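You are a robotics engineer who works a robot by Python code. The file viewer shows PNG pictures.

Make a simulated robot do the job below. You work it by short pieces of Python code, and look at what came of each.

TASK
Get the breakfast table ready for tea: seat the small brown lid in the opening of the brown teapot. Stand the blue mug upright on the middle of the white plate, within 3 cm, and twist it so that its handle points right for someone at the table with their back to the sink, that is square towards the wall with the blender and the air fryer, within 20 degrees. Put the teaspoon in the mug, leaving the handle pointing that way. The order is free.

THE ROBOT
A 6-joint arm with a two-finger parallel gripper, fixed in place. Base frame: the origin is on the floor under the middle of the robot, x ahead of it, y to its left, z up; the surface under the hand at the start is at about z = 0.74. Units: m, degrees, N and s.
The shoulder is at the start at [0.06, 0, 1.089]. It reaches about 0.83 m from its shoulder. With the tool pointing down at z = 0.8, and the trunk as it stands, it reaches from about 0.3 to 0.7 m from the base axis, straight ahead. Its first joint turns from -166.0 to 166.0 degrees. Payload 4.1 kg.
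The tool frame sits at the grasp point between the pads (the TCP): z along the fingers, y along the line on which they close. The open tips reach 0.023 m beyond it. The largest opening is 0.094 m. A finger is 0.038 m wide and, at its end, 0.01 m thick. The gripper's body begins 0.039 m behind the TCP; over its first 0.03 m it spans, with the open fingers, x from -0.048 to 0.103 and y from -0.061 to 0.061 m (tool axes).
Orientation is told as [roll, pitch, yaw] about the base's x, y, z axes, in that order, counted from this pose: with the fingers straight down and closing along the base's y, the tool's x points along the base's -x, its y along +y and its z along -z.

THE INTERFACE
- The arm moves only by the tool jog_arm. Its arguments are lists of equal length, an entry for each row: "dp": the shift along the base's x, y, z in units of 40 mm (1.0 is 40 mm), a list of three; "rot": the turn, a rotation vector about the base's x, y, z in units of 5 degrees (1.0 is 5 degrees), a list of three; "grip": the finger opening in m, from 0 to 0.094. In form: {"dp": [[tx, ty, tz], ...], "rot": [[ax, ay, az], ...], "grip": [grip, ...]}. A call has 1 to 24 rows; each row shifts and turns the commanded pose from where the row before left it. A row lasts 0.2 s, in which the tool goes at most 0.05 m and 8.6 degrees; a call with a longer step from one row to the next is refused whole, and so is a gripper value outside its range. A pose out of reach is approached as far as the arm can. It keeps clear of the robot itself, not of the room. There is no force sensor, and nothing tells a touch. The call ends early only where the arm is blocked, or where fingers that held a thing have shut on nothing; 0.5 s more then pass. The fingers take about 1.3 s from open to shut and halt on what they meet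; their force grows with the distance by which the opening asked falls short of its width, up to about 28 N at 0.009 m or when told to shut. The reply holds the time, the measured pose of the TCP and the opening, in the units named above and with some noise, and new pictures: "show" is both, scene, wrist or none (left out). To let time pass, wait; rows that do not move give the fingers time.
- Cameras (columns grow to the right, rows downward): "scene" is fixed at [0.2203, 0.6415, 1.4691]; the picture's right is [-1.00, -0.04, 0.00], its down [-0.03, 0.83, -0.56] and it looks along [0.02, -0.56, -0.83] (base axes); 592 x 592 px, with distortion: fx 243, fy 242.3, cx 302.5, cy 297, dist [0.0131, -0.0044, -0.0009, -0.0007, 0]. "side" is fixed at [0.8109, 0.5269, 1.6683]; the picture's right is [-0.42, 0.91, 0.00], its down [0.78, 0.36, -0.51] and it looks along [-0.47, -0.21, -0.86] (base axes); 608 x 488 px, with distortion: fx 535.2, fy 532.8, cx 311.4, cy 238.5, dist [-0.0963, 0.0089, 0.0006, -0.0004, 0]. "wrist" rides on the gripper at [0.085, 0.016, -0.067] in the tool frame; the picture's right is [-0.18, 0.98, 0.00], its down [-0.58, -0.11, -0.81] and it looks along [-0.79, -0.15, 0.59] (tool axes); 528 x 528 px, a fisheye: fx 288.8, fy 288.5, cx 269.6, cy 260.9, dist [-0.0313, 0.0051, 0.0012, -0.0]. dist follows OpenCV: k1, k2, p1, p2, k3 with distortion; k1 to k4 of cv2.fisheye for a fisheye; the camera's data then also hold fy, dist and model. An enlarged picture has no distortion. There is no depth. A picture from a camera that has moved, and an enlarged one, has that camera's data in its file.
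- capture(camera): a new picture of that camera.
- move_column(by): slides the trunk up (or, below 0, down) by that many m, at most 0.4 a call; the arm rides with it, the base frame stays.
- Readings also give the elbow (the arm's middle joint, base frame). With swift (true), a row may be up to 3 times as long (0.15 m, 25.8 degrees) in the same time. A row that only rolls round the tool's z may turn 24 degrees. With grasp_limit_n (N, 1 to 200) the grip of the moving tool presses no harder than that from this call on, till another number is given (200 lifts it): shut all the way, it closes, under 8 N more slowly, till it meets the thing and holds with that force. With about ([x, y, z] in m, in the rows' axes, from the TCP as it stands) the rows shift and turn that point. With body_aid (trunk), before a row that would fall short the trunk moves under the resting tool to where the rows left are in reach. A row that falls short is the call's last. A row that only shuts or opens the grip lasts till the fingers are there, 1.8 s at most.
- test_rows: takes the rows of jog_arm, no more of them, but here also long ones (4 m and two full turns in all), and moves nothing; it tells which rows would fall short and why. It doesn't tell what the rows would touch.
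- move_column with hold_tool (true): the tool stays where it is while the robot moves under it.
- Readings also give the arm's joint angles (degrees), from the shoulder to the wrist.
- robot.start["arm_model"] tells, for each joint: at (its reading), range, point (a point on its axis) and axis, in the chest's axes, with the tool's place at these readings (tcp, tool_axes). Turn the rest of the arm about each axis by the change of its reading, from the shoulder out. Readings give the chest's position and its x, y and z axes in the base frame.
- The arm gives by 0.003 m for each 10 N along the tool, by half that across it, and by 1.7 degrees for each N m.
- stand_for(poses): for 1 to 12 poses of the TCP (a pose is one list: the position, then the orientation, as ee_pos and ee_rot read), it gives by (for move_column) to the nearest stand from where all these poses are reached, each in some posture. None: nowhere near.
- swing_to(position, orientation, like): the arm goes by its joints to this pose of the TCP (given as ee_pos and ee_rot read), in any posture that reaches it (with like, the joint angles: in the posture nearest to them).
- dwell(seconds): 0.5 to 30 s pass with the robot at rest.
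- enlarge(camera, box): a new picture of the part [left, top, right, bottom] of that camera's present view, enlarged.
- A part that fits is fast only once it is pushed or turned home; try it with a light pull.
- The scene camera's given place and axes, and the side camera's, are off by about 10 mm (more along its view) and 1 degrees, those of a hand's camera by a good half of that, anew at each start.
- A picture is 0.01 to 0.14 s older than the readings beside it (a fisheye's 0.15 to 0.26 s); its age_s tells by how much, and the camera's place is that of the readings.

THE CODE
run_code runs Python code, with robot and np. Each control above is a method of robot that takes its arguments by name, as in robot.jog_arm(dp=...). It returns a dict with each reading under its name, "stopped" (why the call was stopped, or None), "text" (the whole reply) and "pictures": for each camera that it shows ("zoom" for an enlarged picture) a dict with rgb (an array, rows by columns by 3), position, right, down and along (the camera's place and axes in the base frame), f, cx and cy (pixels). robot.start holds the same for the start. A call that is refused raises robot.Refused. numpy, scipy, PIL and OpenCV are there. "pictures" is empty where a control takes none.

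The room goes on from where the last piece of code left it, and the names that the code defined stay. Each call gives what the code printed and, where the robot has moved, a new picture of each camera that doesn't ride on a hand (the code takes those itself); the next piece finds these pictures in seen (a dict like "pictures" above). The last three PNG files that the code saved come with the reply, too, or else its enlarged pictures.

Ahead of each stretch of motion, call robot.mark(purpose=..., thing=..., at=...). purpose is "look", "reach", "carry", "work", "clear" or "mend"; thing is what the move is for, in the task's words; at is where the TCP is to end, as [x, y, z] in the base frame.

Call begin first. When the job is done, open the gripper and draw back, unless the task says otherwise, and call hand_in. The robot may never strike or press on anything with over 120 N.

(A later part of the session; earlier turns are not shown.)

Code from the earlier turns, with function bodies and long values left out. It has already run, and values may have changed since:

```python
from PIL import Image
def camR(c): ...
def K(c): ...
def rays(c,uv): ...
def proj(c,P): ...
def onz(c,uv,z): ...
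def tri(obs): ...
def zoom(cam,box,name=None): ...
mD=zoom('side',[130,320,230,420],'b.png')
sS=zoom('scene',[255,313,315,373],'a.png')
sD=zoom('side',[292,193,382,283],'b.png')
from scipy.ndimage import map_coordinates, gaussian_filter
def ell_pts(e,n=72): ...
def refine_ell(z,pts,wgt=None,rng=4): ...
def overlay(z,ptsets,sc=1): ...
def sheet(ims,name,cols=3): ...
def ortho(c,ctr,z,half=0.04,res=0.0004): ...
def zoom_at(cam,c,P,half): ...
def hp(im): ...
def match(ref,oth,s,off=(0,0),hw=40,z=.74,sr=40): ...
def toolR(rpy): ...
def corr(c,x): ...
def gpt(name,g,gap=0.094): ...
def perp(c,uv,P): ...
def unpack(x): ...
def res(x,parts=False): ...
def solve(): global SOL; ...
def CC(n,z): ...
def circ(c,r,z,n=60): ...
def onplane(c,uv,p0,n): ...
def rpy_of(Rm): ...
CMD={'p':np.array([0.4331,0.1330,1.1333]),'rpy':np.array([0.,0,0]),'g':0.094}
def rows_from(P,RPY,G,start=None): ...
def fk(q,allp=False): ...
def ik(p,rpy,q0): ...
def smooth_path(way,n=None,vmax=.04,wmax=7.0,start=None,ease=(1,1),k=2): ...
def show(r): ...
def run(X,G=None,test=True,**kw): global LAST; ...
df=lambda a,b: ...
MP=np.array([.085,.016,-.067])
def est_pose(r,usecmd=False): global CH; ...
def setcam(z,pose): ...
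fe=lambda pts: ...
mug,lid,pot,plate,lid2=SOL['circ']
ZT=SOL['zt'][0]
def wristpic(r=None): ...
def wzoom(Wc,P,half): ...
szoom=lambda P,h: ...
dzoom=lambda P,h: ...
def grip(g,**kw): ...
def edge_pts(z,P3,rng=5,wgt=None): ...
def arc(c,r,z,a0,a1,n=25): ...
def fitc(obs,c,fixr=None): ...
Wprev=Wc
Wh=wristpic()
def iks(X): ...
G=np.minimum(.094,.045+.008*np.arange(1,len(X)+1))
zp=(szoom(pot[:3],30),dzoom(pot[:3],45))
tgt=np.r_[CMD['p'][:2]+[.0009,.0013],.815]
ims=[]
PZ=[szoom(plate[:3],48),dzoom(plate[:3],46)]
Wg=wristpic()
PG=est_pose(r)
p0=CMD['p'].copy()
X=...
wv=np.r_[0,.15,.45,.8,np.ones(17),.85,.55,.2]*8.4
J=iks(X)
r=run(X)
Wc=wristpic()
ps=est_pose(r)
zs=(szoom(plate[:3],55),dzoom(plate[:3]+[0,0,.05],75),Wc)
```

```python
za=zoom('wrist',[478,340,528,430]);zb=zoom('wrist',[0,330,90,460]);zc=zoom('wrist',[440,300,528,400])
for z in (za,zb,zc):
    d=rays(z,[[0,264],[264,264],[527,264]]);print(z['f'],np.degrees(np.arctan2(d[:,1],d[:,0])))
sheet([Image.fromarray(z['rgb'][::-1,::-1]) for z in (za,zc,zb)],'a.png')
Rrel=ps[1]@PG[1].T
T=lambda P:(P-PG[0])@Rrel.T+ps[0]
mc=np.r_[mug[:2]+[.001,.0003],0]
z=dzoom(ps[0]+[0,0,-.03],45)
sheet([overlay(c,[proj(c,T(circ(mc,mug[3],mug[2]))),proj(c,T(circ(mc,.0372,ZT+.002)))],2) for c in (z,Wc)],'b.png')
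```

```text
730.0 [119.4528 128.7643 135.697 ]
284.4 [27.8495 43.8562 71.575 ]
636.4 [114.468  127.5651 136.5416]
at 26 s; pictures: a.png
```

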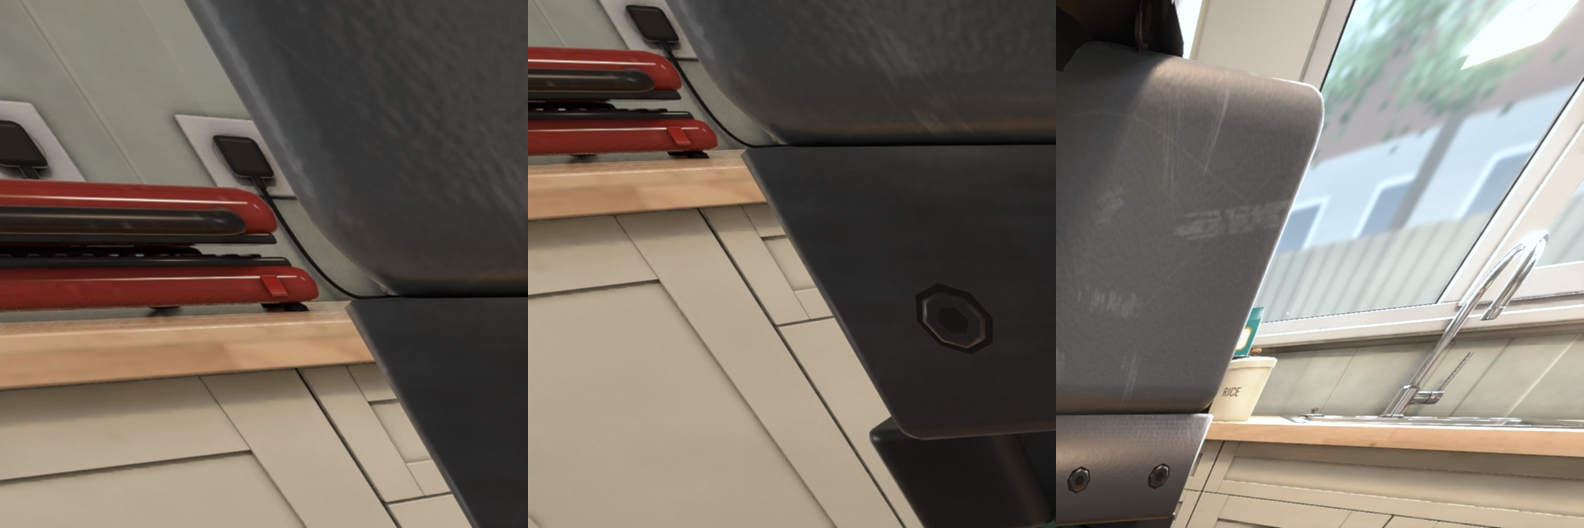

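View /workdir/runs/start0/b.png

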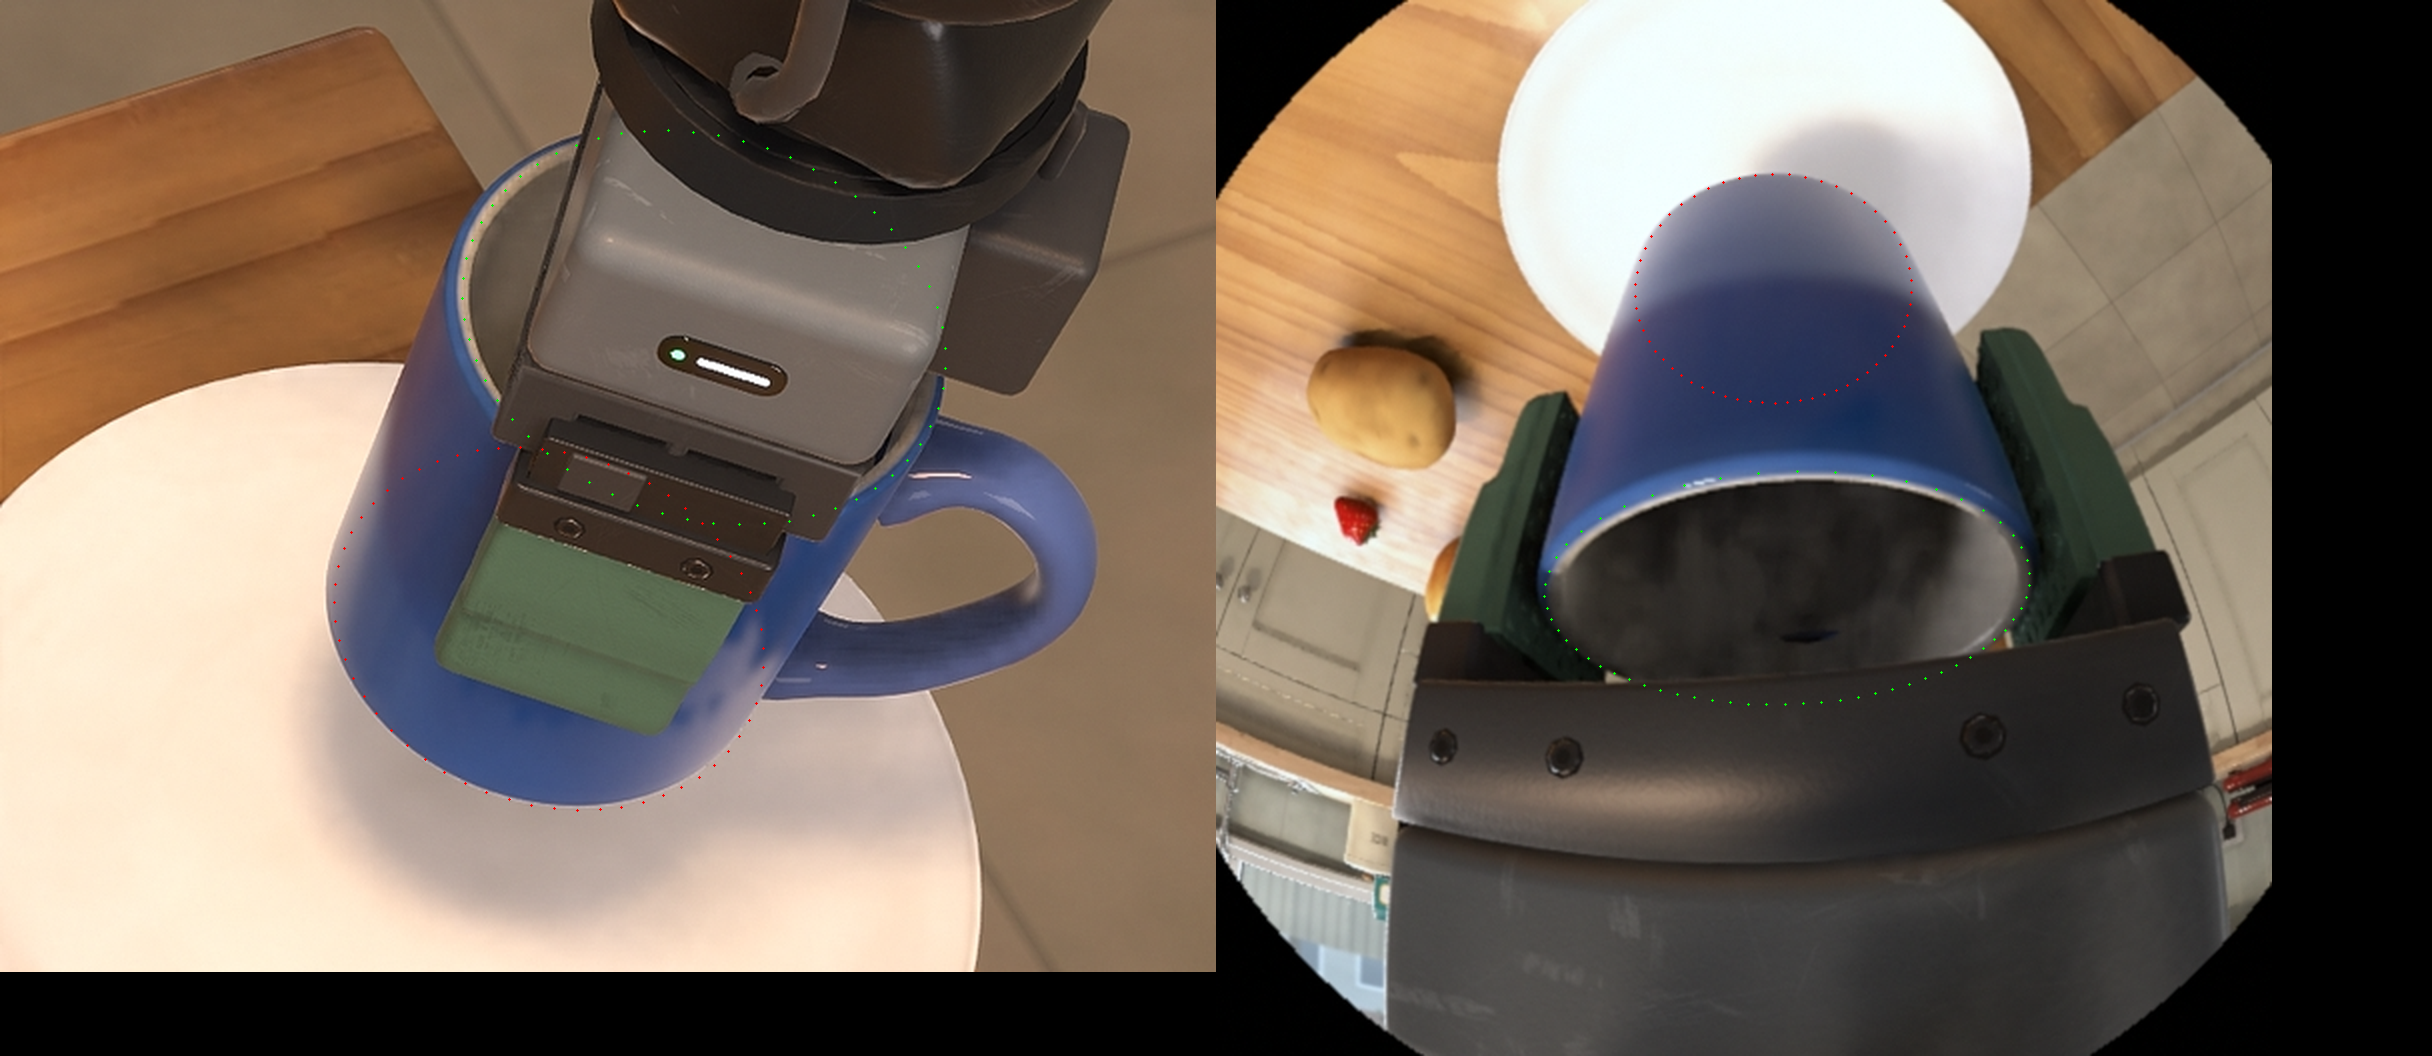

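```python
tg=np.array([plate[0]+.0015,plate[1]-.0025])
zz=[.895,.883,.868,.854,.843,.835,.829,.825,.8225,.821]
yw=93+np.cumsum([3,7,8.4,8.4,8.2,5,2,0,0,0])
fr=np.minimum(1,np.arange(1,11)/6)[:,None]
X=np.c_[CMD['p'][:2]*(1-fr)+tg*fr,zz,np.zeros((10,2)),yw];print(X[-1])
r=run(X)
Wc=wristpic();ps=est_pose(r);print(ps[0])
zs=(szoom(plate[:3],55),dzoom(plate[:3]+[0,0,.02],55),Wc)
za=zoom('wrist',[478,340,528,430]);zb=zoom('wrist',[0,330,90,460])
sheet([overlay(z,[proj(z,circ(plate,plate[3],plate[2]))]) for z in zs]+[Image.fromarray(z['rgb'][::-1,::-1]) for z in (za,zb)],'a.png')
```

```text
[  0.2164   0.5778   0.821    0.       0.     135.    ]
{'stopped': None, 'time': 28.3, 'ee_pos': [0.2154, 0.5769, 0.82], 'ee_rot': [0.1, 0.3, 135.1], 'finger_gap': 0.0777, 'joint angles': [-74.9, 58.7, 0.0, 60.5, -0.1, 60.9, -60.2], 'chest position': [0.0001, -0.0, 0.9986]}
[0.2156 0.5765 0.8201]
at 28 s; pictures: scene, side, a.png
```

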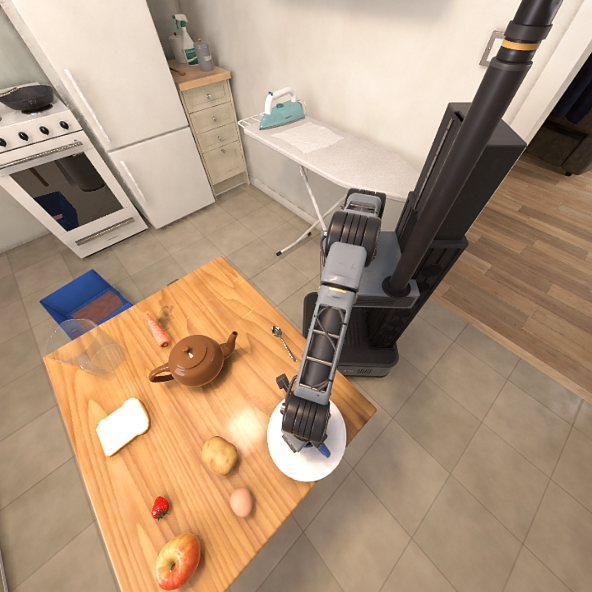

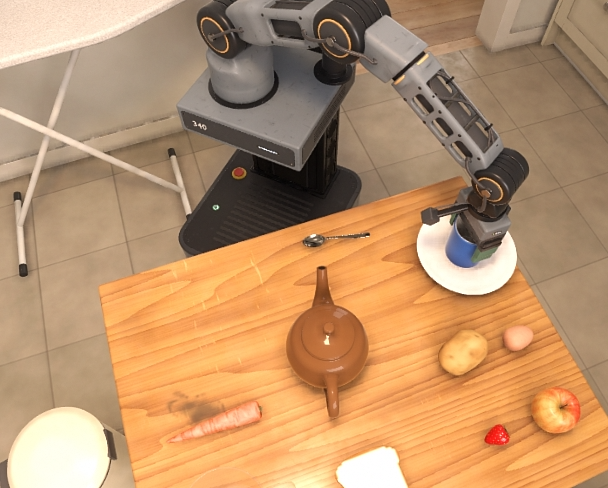

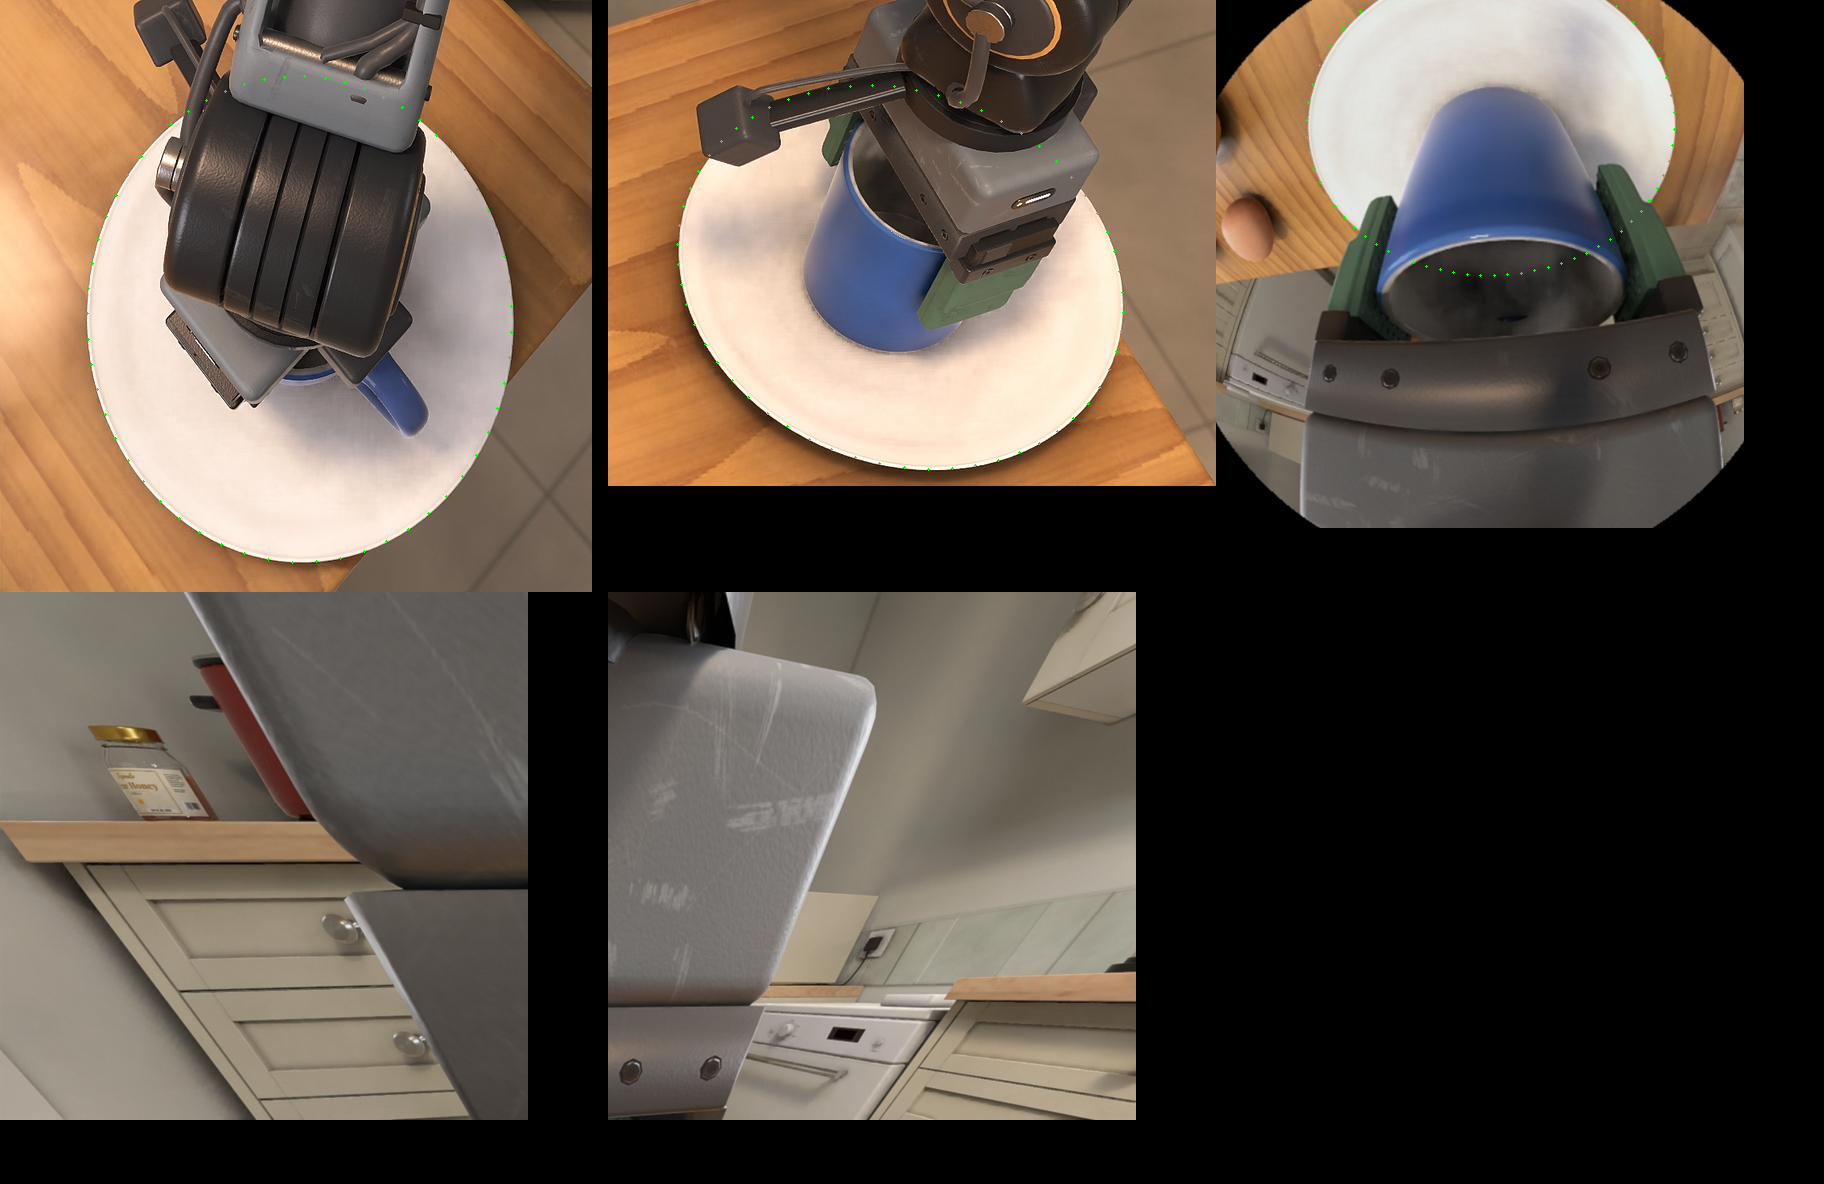

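```python
s2S=CC('S',zoom('scene',[255,313,315,373]));s2D=CC('D',zoom('side',[292,193,382,283]))
print('moved?',np.abs(s2D['rgb'][200:300,100:500].astype(int)-sD['rgb'][200:300,100:500]).mean())
sp={nm:tri([(CC('S',sS),a),(CC('D',sD),b)])[0] for nm,a,b in [('end',[402,479],[482,222]),('neck',[250,236],[243,244]),('tip',[182,129],[119,261])]}
print(sp)
u=sp['tip']-sp['end'];u[2]=0;L=np.linalg.norm(u);u/=L;nrm=np.array([-u[1],u[0],0]);print(L,np.degrees(np.arctan2(u[1],u[0])))
Hc=onplane(CC('D',sD),[(250,242),(280,239.5),(320,236.5),(360,234.5),(400,232.5),(440,228.5),(470,223.5),(481,222)],sp['neck'],nrm)
print(np.c_[(Hc-sp['end'])@u,Hc[:,2]-ZT])
for a,b in [((377,466),(405,455)),((345,410),(365,400)),((312,350),(328,342)),((275,285),(285,279))]:
    P=onz(CC('S',sS),[a,b],.746);print((P-sp['end'])@u,(P-sp['end'])@nrm)
# mug floor height from the first side picture
m0=SOL['circ'][0]
uv=[(275,310),(278,280),(295,240),(320,215),(355,198),(390,197),(418,207)]
for z in (.743,.745,.747,.749): print(z,np.linalg.norm(onz(CC('D',mD),uv,z)[:,:2]-m0[:2],axis=1))
overlay(s2D,[proj(s2D,Hc)],2).save('a.png');overlay(s2S,[proj(s2S,Hc)],2).save('b.png')
```

```text
moved? 3.69735
{'end': array([0.2535, 0.3913, 0.7412]), 'neck': array([0.3067, 0.3157, 0.7517]), 'tip': array([0.3329, 0.2772, 0.7513])}
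0.1390054321528124 -55.16483938424933
[[0.0898 0.0132]
 [0.0784 0.0118]
 [0.0631 0.0097]
 [0.0476 0.0067]
 [0.032  0.0038]
 [0.0164 0.0024]
 [0.0048 0.0028]
 [0.0006 0.0027]]
[0.0062 0.0045] [ 0.0051 -0.004 ]
[0.027  0.0264] [ 0.0041 -0.0029]
[0.0498 0.0493] [ 0.0027 -0.0029]
[0.0754 0.0755] [ 0.0015 -0.0023]
0.743 [0.035  0.0345 0.035  0.0352 0.0356 0.035  0.0344]
0.745 [0.0346 0.0339 0.0343 0.0344 0.0348 0.0344 0.034 ]
0.747 [0.0342 0.0334 0.0335 0.0336 0.0341 0.0339 0.0337]
0.749 [0.0339 0.0328 0.0328 0.0329 0.0334 0.0333 0.0333]
at 28 s; pictures: a.png, b.png
```

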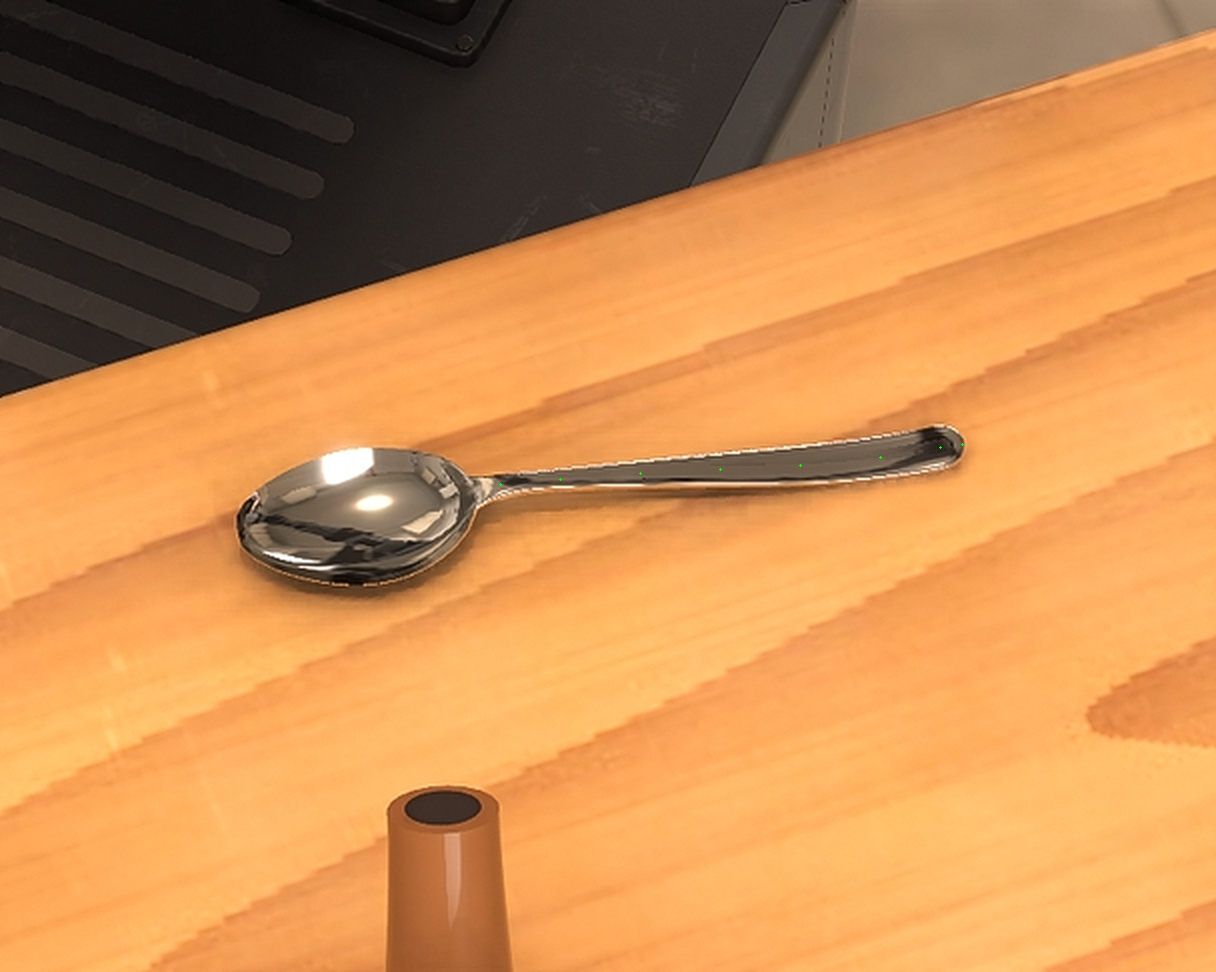

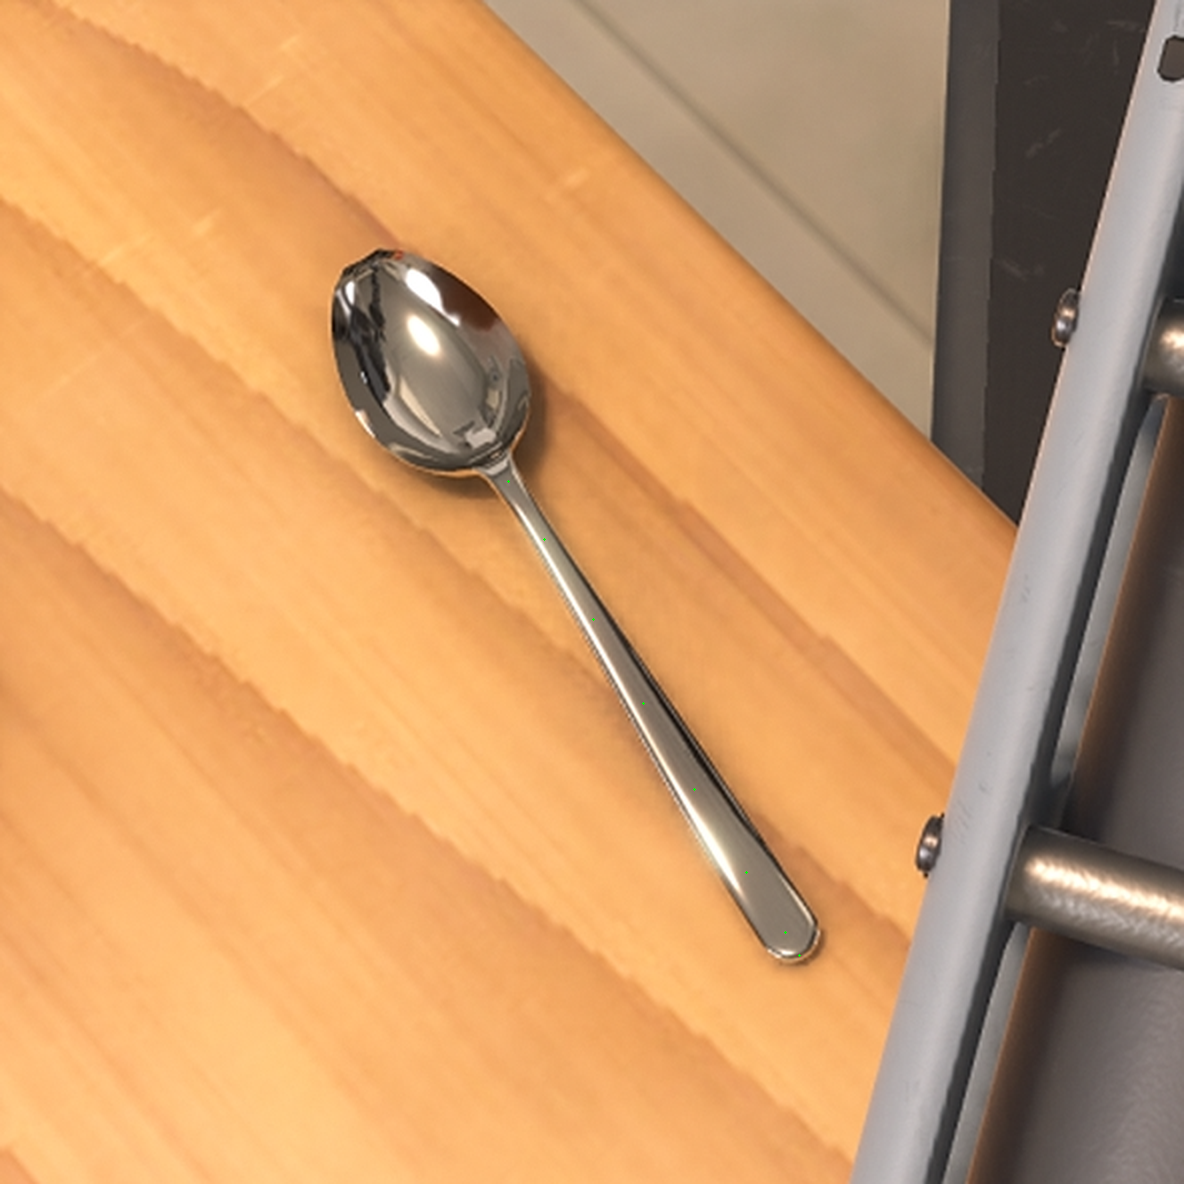

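```python
p0=CMD['p'].copy()
robot.mark(purpose='clear',thing='blue mug',at=[float(p0[0]),float(p0[1]),0.89])
r=grip(0.094)
YS=124.8;AL=30
Rg=toolR([0,AL,YS])
corner=np.r_[(sp['end']+u*.047)[:2],ZT+.0008]
TG=corner+.019*Rg[:,0]-.023*Rg[:,2];print(TG)
pre=TG-.035*Rg[:,2]
robot.mark(purpose='reach',thing='teaspoon',at=TG.tolist())
X=smooth_path([[p0[0],p0[1],.855,0,0,135],[p0[0],p0[1]-.002,.905,0,0,135],[.235,.46,.905,0,20,129],[*(TG-.085*Rg[:,2]),0,AL,YS],[*pre,0,AL,YS]],vmax=.036)
dist=np.linalg.norm(X[:,:2]-p0[:2],axis=1);k0=np.argmax(dist>.04)
G=np.clip(.094-.012*np.maximum(0,np.arange(len(X))-k0+1),.034,.094)
print(np.c_[X,G])
r=run(X,G)
Wc=wristpic();ps=est_pose(r);print(ps[0],CMD['p'])
SPN=np.vstack([Hc,sp['tip']])
zs=(szoom(TG,30),dzoom(TG,48),Wc,wzoom(Wc,corner,70))
mp=np.r_[plate[:2],.842]
m2S=szoom(mp,45);m2D=dzoom(mp-[0,0,.04],55)
sheet([overlay(z,[proj(z,SPN)]) for z in zs]+[overlay(z,[proj(z,circ(plate,plate[3],plate[2])),proj(z,circ(mp,.0383,.842))]) for z in (m2S,m2D)],'a.png')
```

```text
{'stopped': None, 'time': 29.0, 'ee_pos': [0.2155, 0.5772, 0.8198], 'ee_rot': [0.1, 0.4, 135.1], 'finger_gap': 0.0937, 'joint angles': [-74.9, 58.9, 0.0, 60.2, -0.1, 61.0, -60.2], 'chest position': [0.0001, -0.0002, 0.9986]}
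[0.2832 0.3486 0.7696]
[[  0.2164   0.5778   0.828    0.       0.     135.       0.094 ]
 [  0.2164   0.5776   0.8488   0.       0.     135.       0.094 ]
 [  0.2164   0.5764   0.8836   0.       0.0552 134.9835   0.094 ]
 [  0.2206   0.5497   0.9023   0.       4.5356 133.6393   0.094 ]
 [  0.2261   0.5155   0.905    0.      10.4195 131.8739   0.082 ]
 [  0.2322   0.4815   0.9016   0.      16.1164 130.0983   0.07  ]
 [  0.2394   0.4491   0.8911   0.      21.1563 128.3837   0.058 ]
 [  0.2473   0.4206   0.8732   0.      25.1561 126.8344   0.046 ]
 [  0.256    0.3962   0.8499   0.      27.9844 125.6466   0.034 ]
 [  0.2654   0.3759   0.8233   0.      29.6054 124.9657   0.034 ]
 [  0.2712   0.3659   0.8059   0.      29.9756 124.8102   0.034 ]
 [  0.2732   0.363    0.8      0.      30.     124.8      0.034 ]]
{'stopped': None, 'time': 31.9, 'ee_pos': [0.2743, 0.3645, 0.7973], 'ee_rot': [0.0, 30.1, 125.0], 'finger_gap': 0.0343, 'joint angles': [-69.6, 43.1, 0.0, 101.2, -29.2, 57.7, -34.7], 'chest position': [0.0001, -0.0003, 0.9986]}
[0.2737 0.3639 0.7969] [0.2732 0.363  0.8   ]
at 32 s; pictures: scene, side, a.png
```

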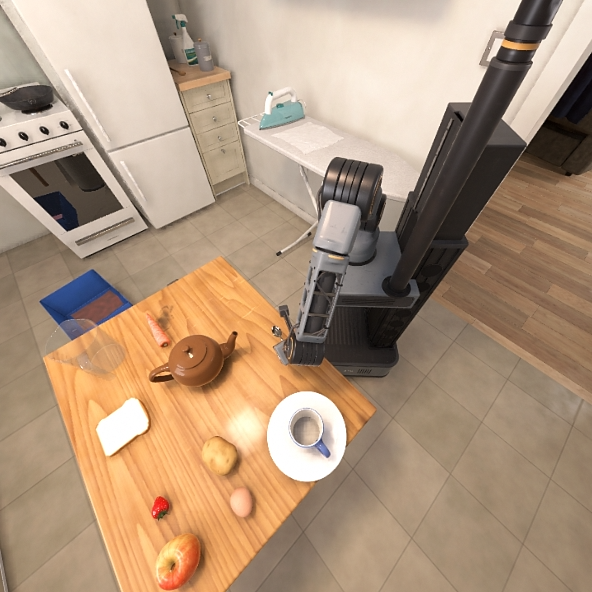

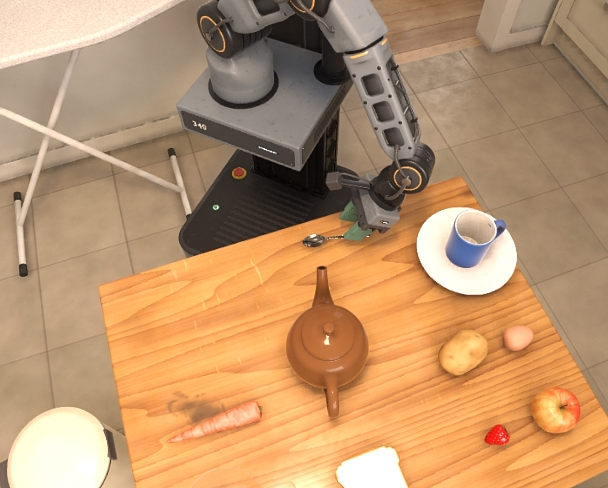

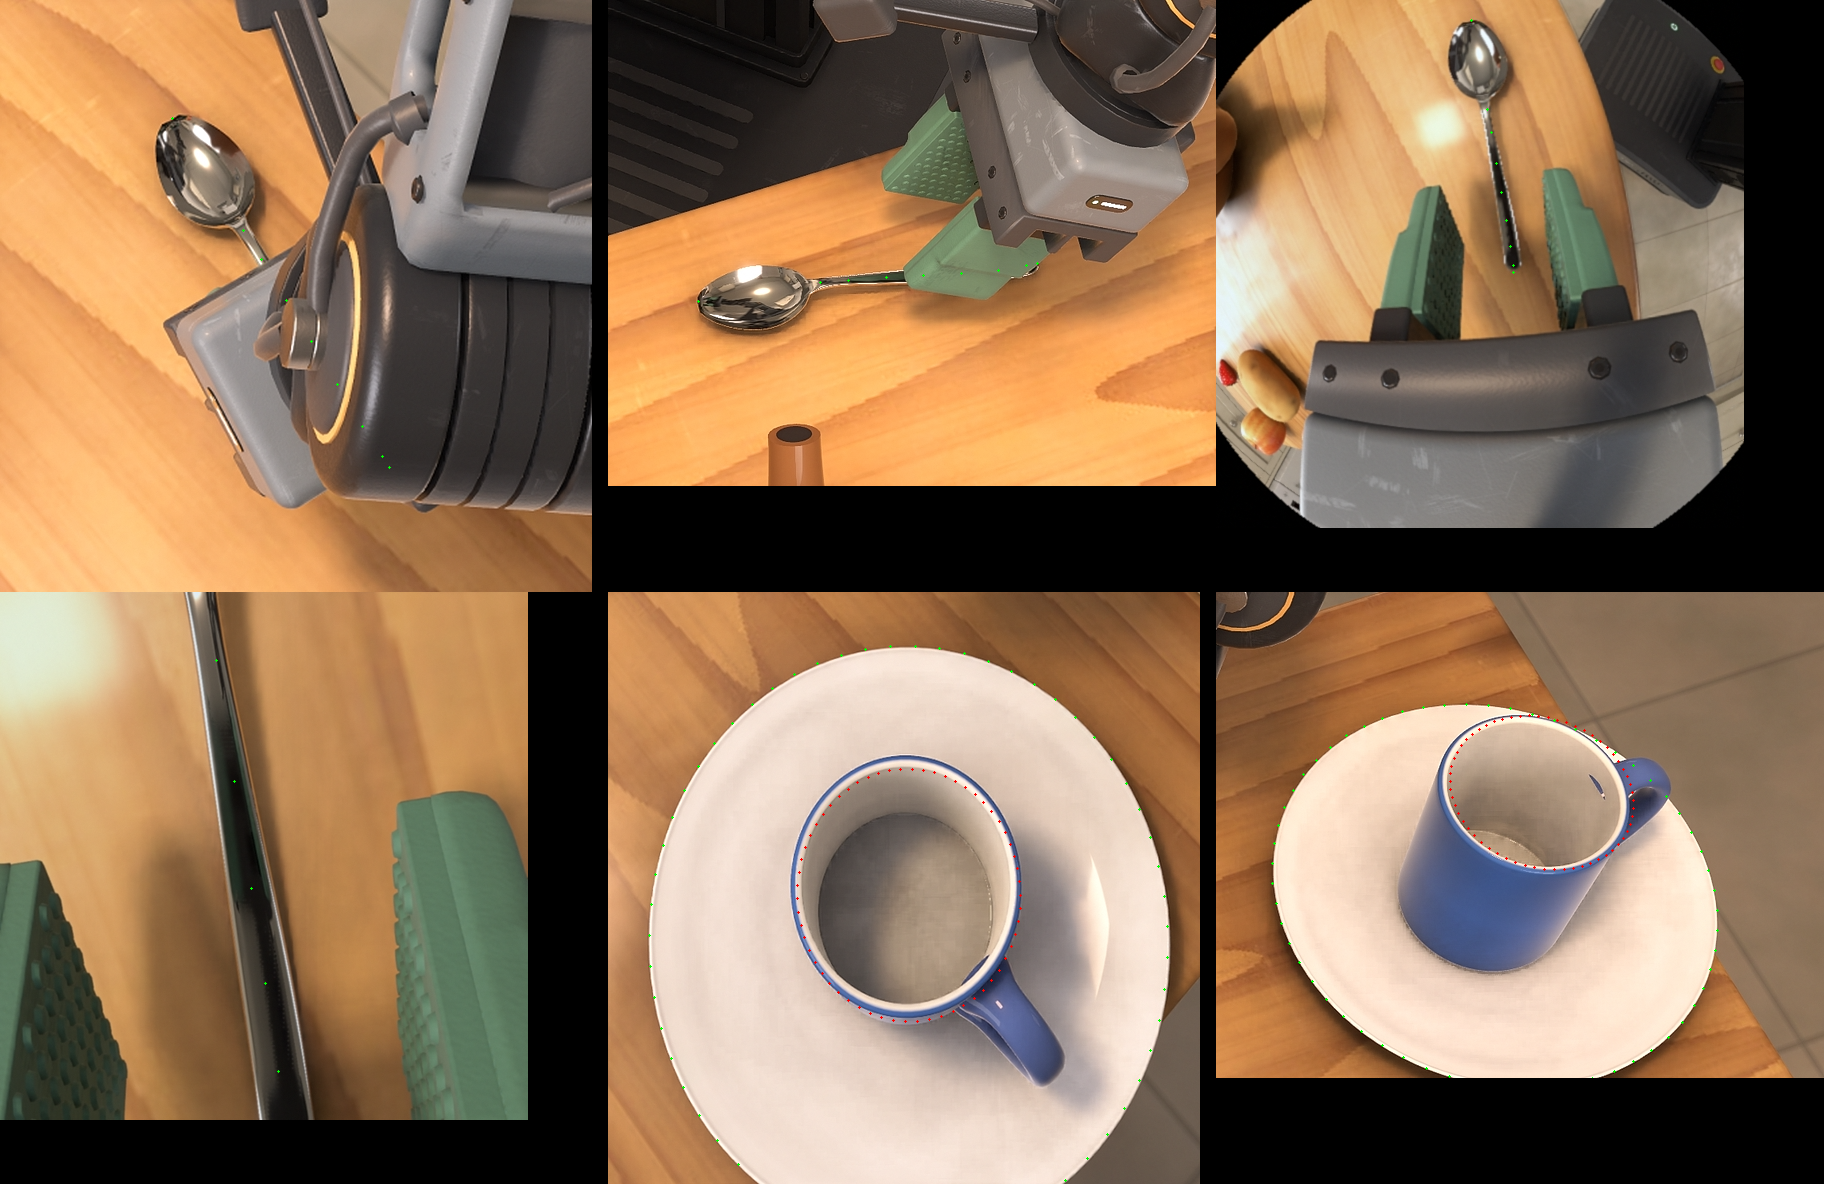

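```python
ps=est_pose(LAST)
Wn=robot.capture(camera='wrist')['pictures']['wrist'];print('cam-derived tcp',Wn['position']-ps[1]@MP)
Wc=wristpic()
zD=dzoom(TG+[0,0,.03],40)
names=[('out',1,-1),('in',1,-1),('in',1,1),('out',1,1),('tip',1,1),('tip',-1,1)]
GP=np.array([gpt(n,SOL['g'],.0343) for n in names])
MT=[];ims=[]
for s in [(0.335,0.355),(0.345,0.31),(0.315,0.385),(0.37,0.335)]:
    a=dzoom([*s,ZT],40);b=wzoom(Wc,[*s,ZT],75)
    ua,ub,sc,d=match(a,b,s,hw=35,z=ZT);print(s,sc,d)
    ims+= [Image.fromarray(ortho(z,s,ZT)[0]) for z in (a,b)]
    MT.append((onz(a,ua,ZT)[0],b,ub,sc))
zt_=wzoom(Wc,sp['tip'],50);ze_=wzoom(Wc,sp['end'],45)
sheet([overlay(zD,[proj(zD,GP@ps[1].T+ps[0])]),overlay(zt_,[proj(zt_,sp['tip']),proj(zt_,sp['neck'])]),overlay(ze_,[proj(ze_,sp['end'])])],'a.png');sheet(ims,'b.png',cols=8)
```

```text
cam-derived tcp [0.2714 0.3643 0.7971]
(0.335, 0.355) 0.9061585 (np.int64(2), np.int64(-1))
(0.345, 0.31) 0.8045206 (np.int64(18), np.int64(-14))
(0.315, 0.385) 0.626846 (np.int64(59), np.int64(-42))
(0.37, 0.335) 0.25389415 (np.int64(-44), np.int64(46))
at 32 s; pictures: a.png, b.png
```

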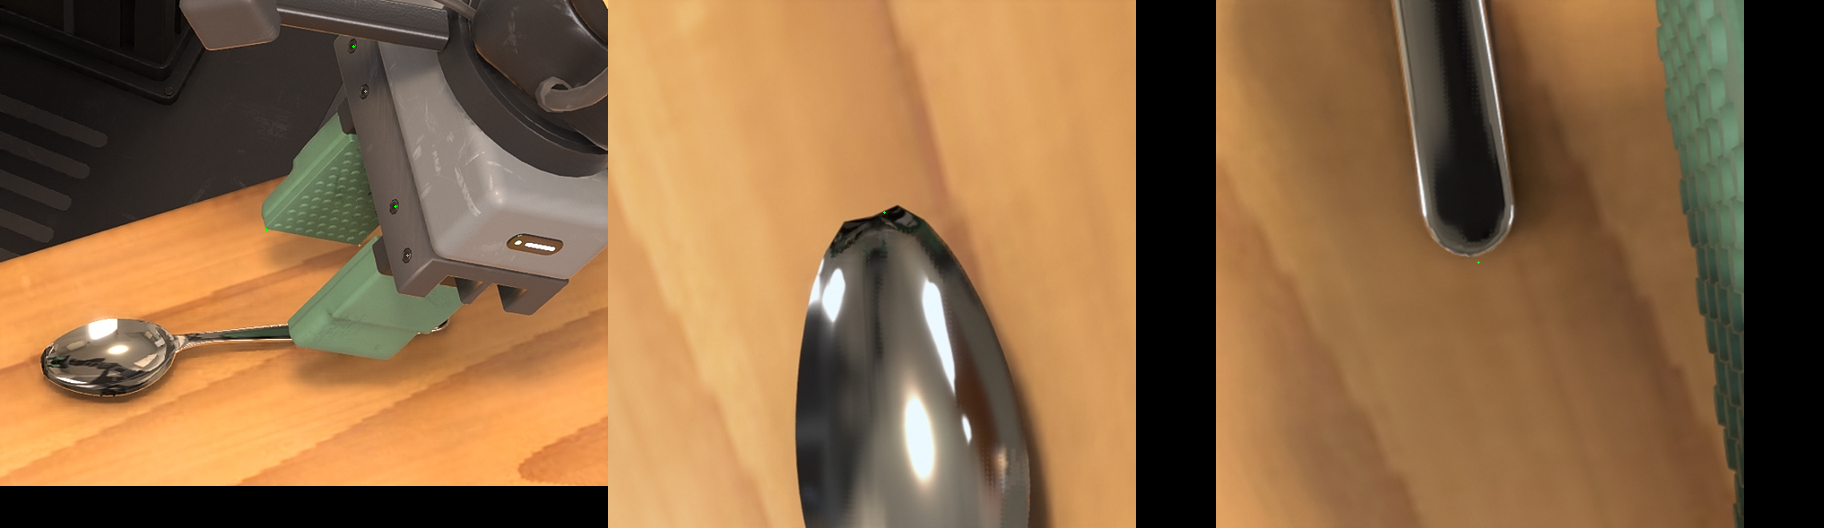

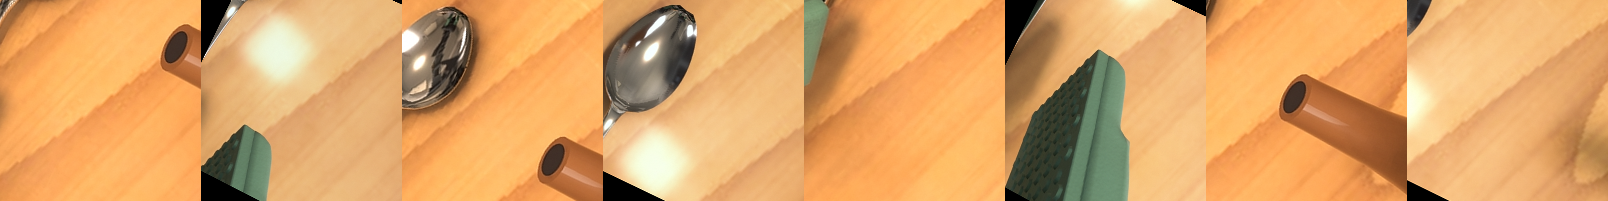

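```python
CMD['p']=np.array([.2731,.3635,.7971])
X=smooth_path([[*TG,0,AL,YS]],vmax=.009);print(len(X))
r=run(X,np.linspace(.034,.024,len(X)+1)[1:])
Wc=wristpic();ps=est_pose(r);print(ps[0],TG)
GP=np.array([gpt(n,SOL['g'],r['finger_gap']) for n in names])
zD=dzoom(TG,40);zW=wzoom(Wc,corner,70)
print('lowest corner above table',(GP@ps[1].T+ps[0])[-1,2]-ZT)
sheet([overlay(z,[proj(z,SPN),proj(z,GP@ps[1].T+ps[0])]) for z in (zD,Wc,zW)],'a.png')
```

```text
7
{'stopped': None, 'time': 33.7, 'ee_pos': [0.2821, 0.3484, 0.7715], 'ee_rot': [0.0, 30.1, 125.0], 'finger_gap': 0.0253, 'joint angles': [-67.8, 45.3, 0.0, 103.1, -31.6, 53.6, -33.2], 'chest position': [0.0001, -0.0002, 0.9986]}
[0.2824 0.3482 0.7715] [0.2832 0.3486 0.7696]
lowest corner above table 0.0028670947771337607
at 34 s; pictures: scene, side, a.png
```

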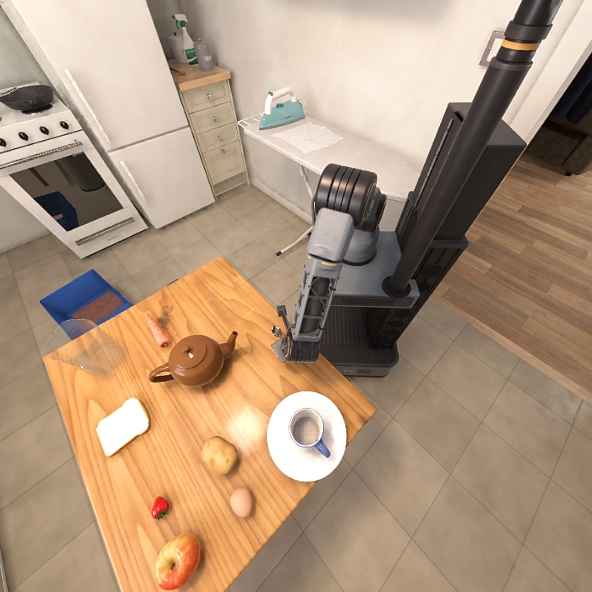

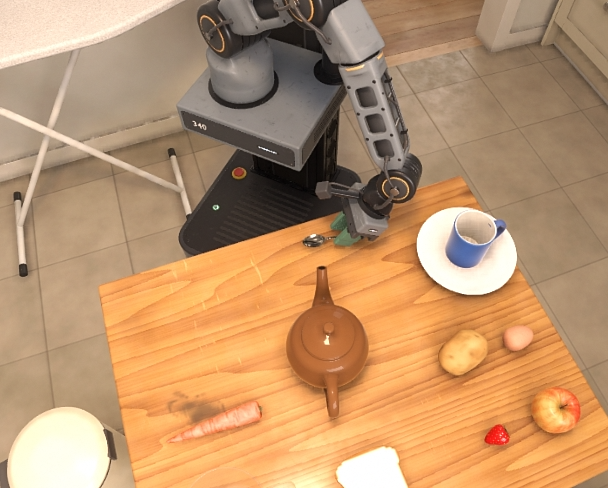

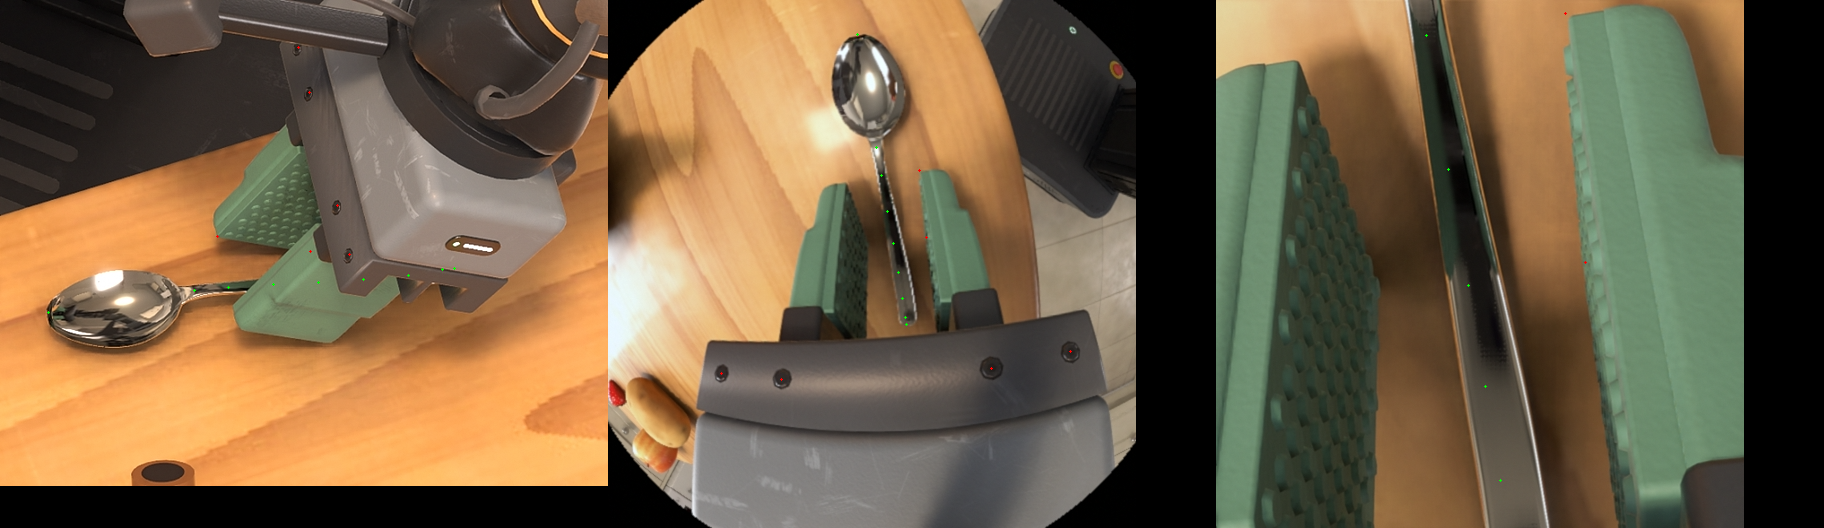

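```python
CMD['p']=np.array([.2826,.3484,.7715])
r=run([np.r_[CMD['p']+[0,0,-.002],0,AL,YS]]*2,[.018,0.0],grasp_limit_n=20)
Wg=Wc=wristpic();PS=ps=est_pose(r);print(ps[0],TG)
GP=np.array([gpt(n,SOL['g'],r['finger_gap']) for n in names])
zD=dzoom(TG,40);zW=wzoom(Wc,corner,70)
print('lowest corner above table',(GP@ps[1].T+ps[0])[-1,2]-ZT)
# the mug where it stands now
obs=[]
m2=np.array([.2162,.5772,.842,.0383])
for z in (m2S,m2D):
    e,_=refine_ell(z,proj(z,circ(m2,m2[3],m2[2],12)),[-1,-.5,0],rng=3);obs.append((z,ell_pts(e,24)[0]))
m2,e_=fitc(obs,m2);print('mug',m2,e_,'off centre',np.linalg.norm(m2[:2]-plate[:2]))
ht=onz(m2S,[1050-608,1080-592],.805)[0];print('handle',np.degrees(np.arctan2(*(ht[:2]-m2[:2])[::-1])),np.linalg.norm(ht[:2]-m2[:2]))
sheet([overlay(z,[proj(z,SPN),proj(z,GP@ps[1].T+ps[0])]) for z in (zD,Wc,zW)],'a.png')
```

```text
{'stopped': None, 'time': 35.2, 'ee_pos': [0.2812, 0.3488, 0.7697], 'ee_rot': [0.0, 30.1, 125.0], 'finger_gap': 0.0063, 'joint angles': [-67.8, 45.7, 0.0, 102.9, -31.6, 53.5, -33.1], 'chest position': [0.0001, -0.0002, 0.9986]}
[0.2819 0.3485 0.7694] [0.2832 0.3486 0.7696]
lowest corner above table 0.0007577413936343813
mug [0.2162 0.5773 0.8419 0.0383] 0.00012958405102307322 off centre 0.0033674403758256356
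handle 133.11974378094484 0.07535095180290084
at 35 s; pictures: scene, side, a.png
```

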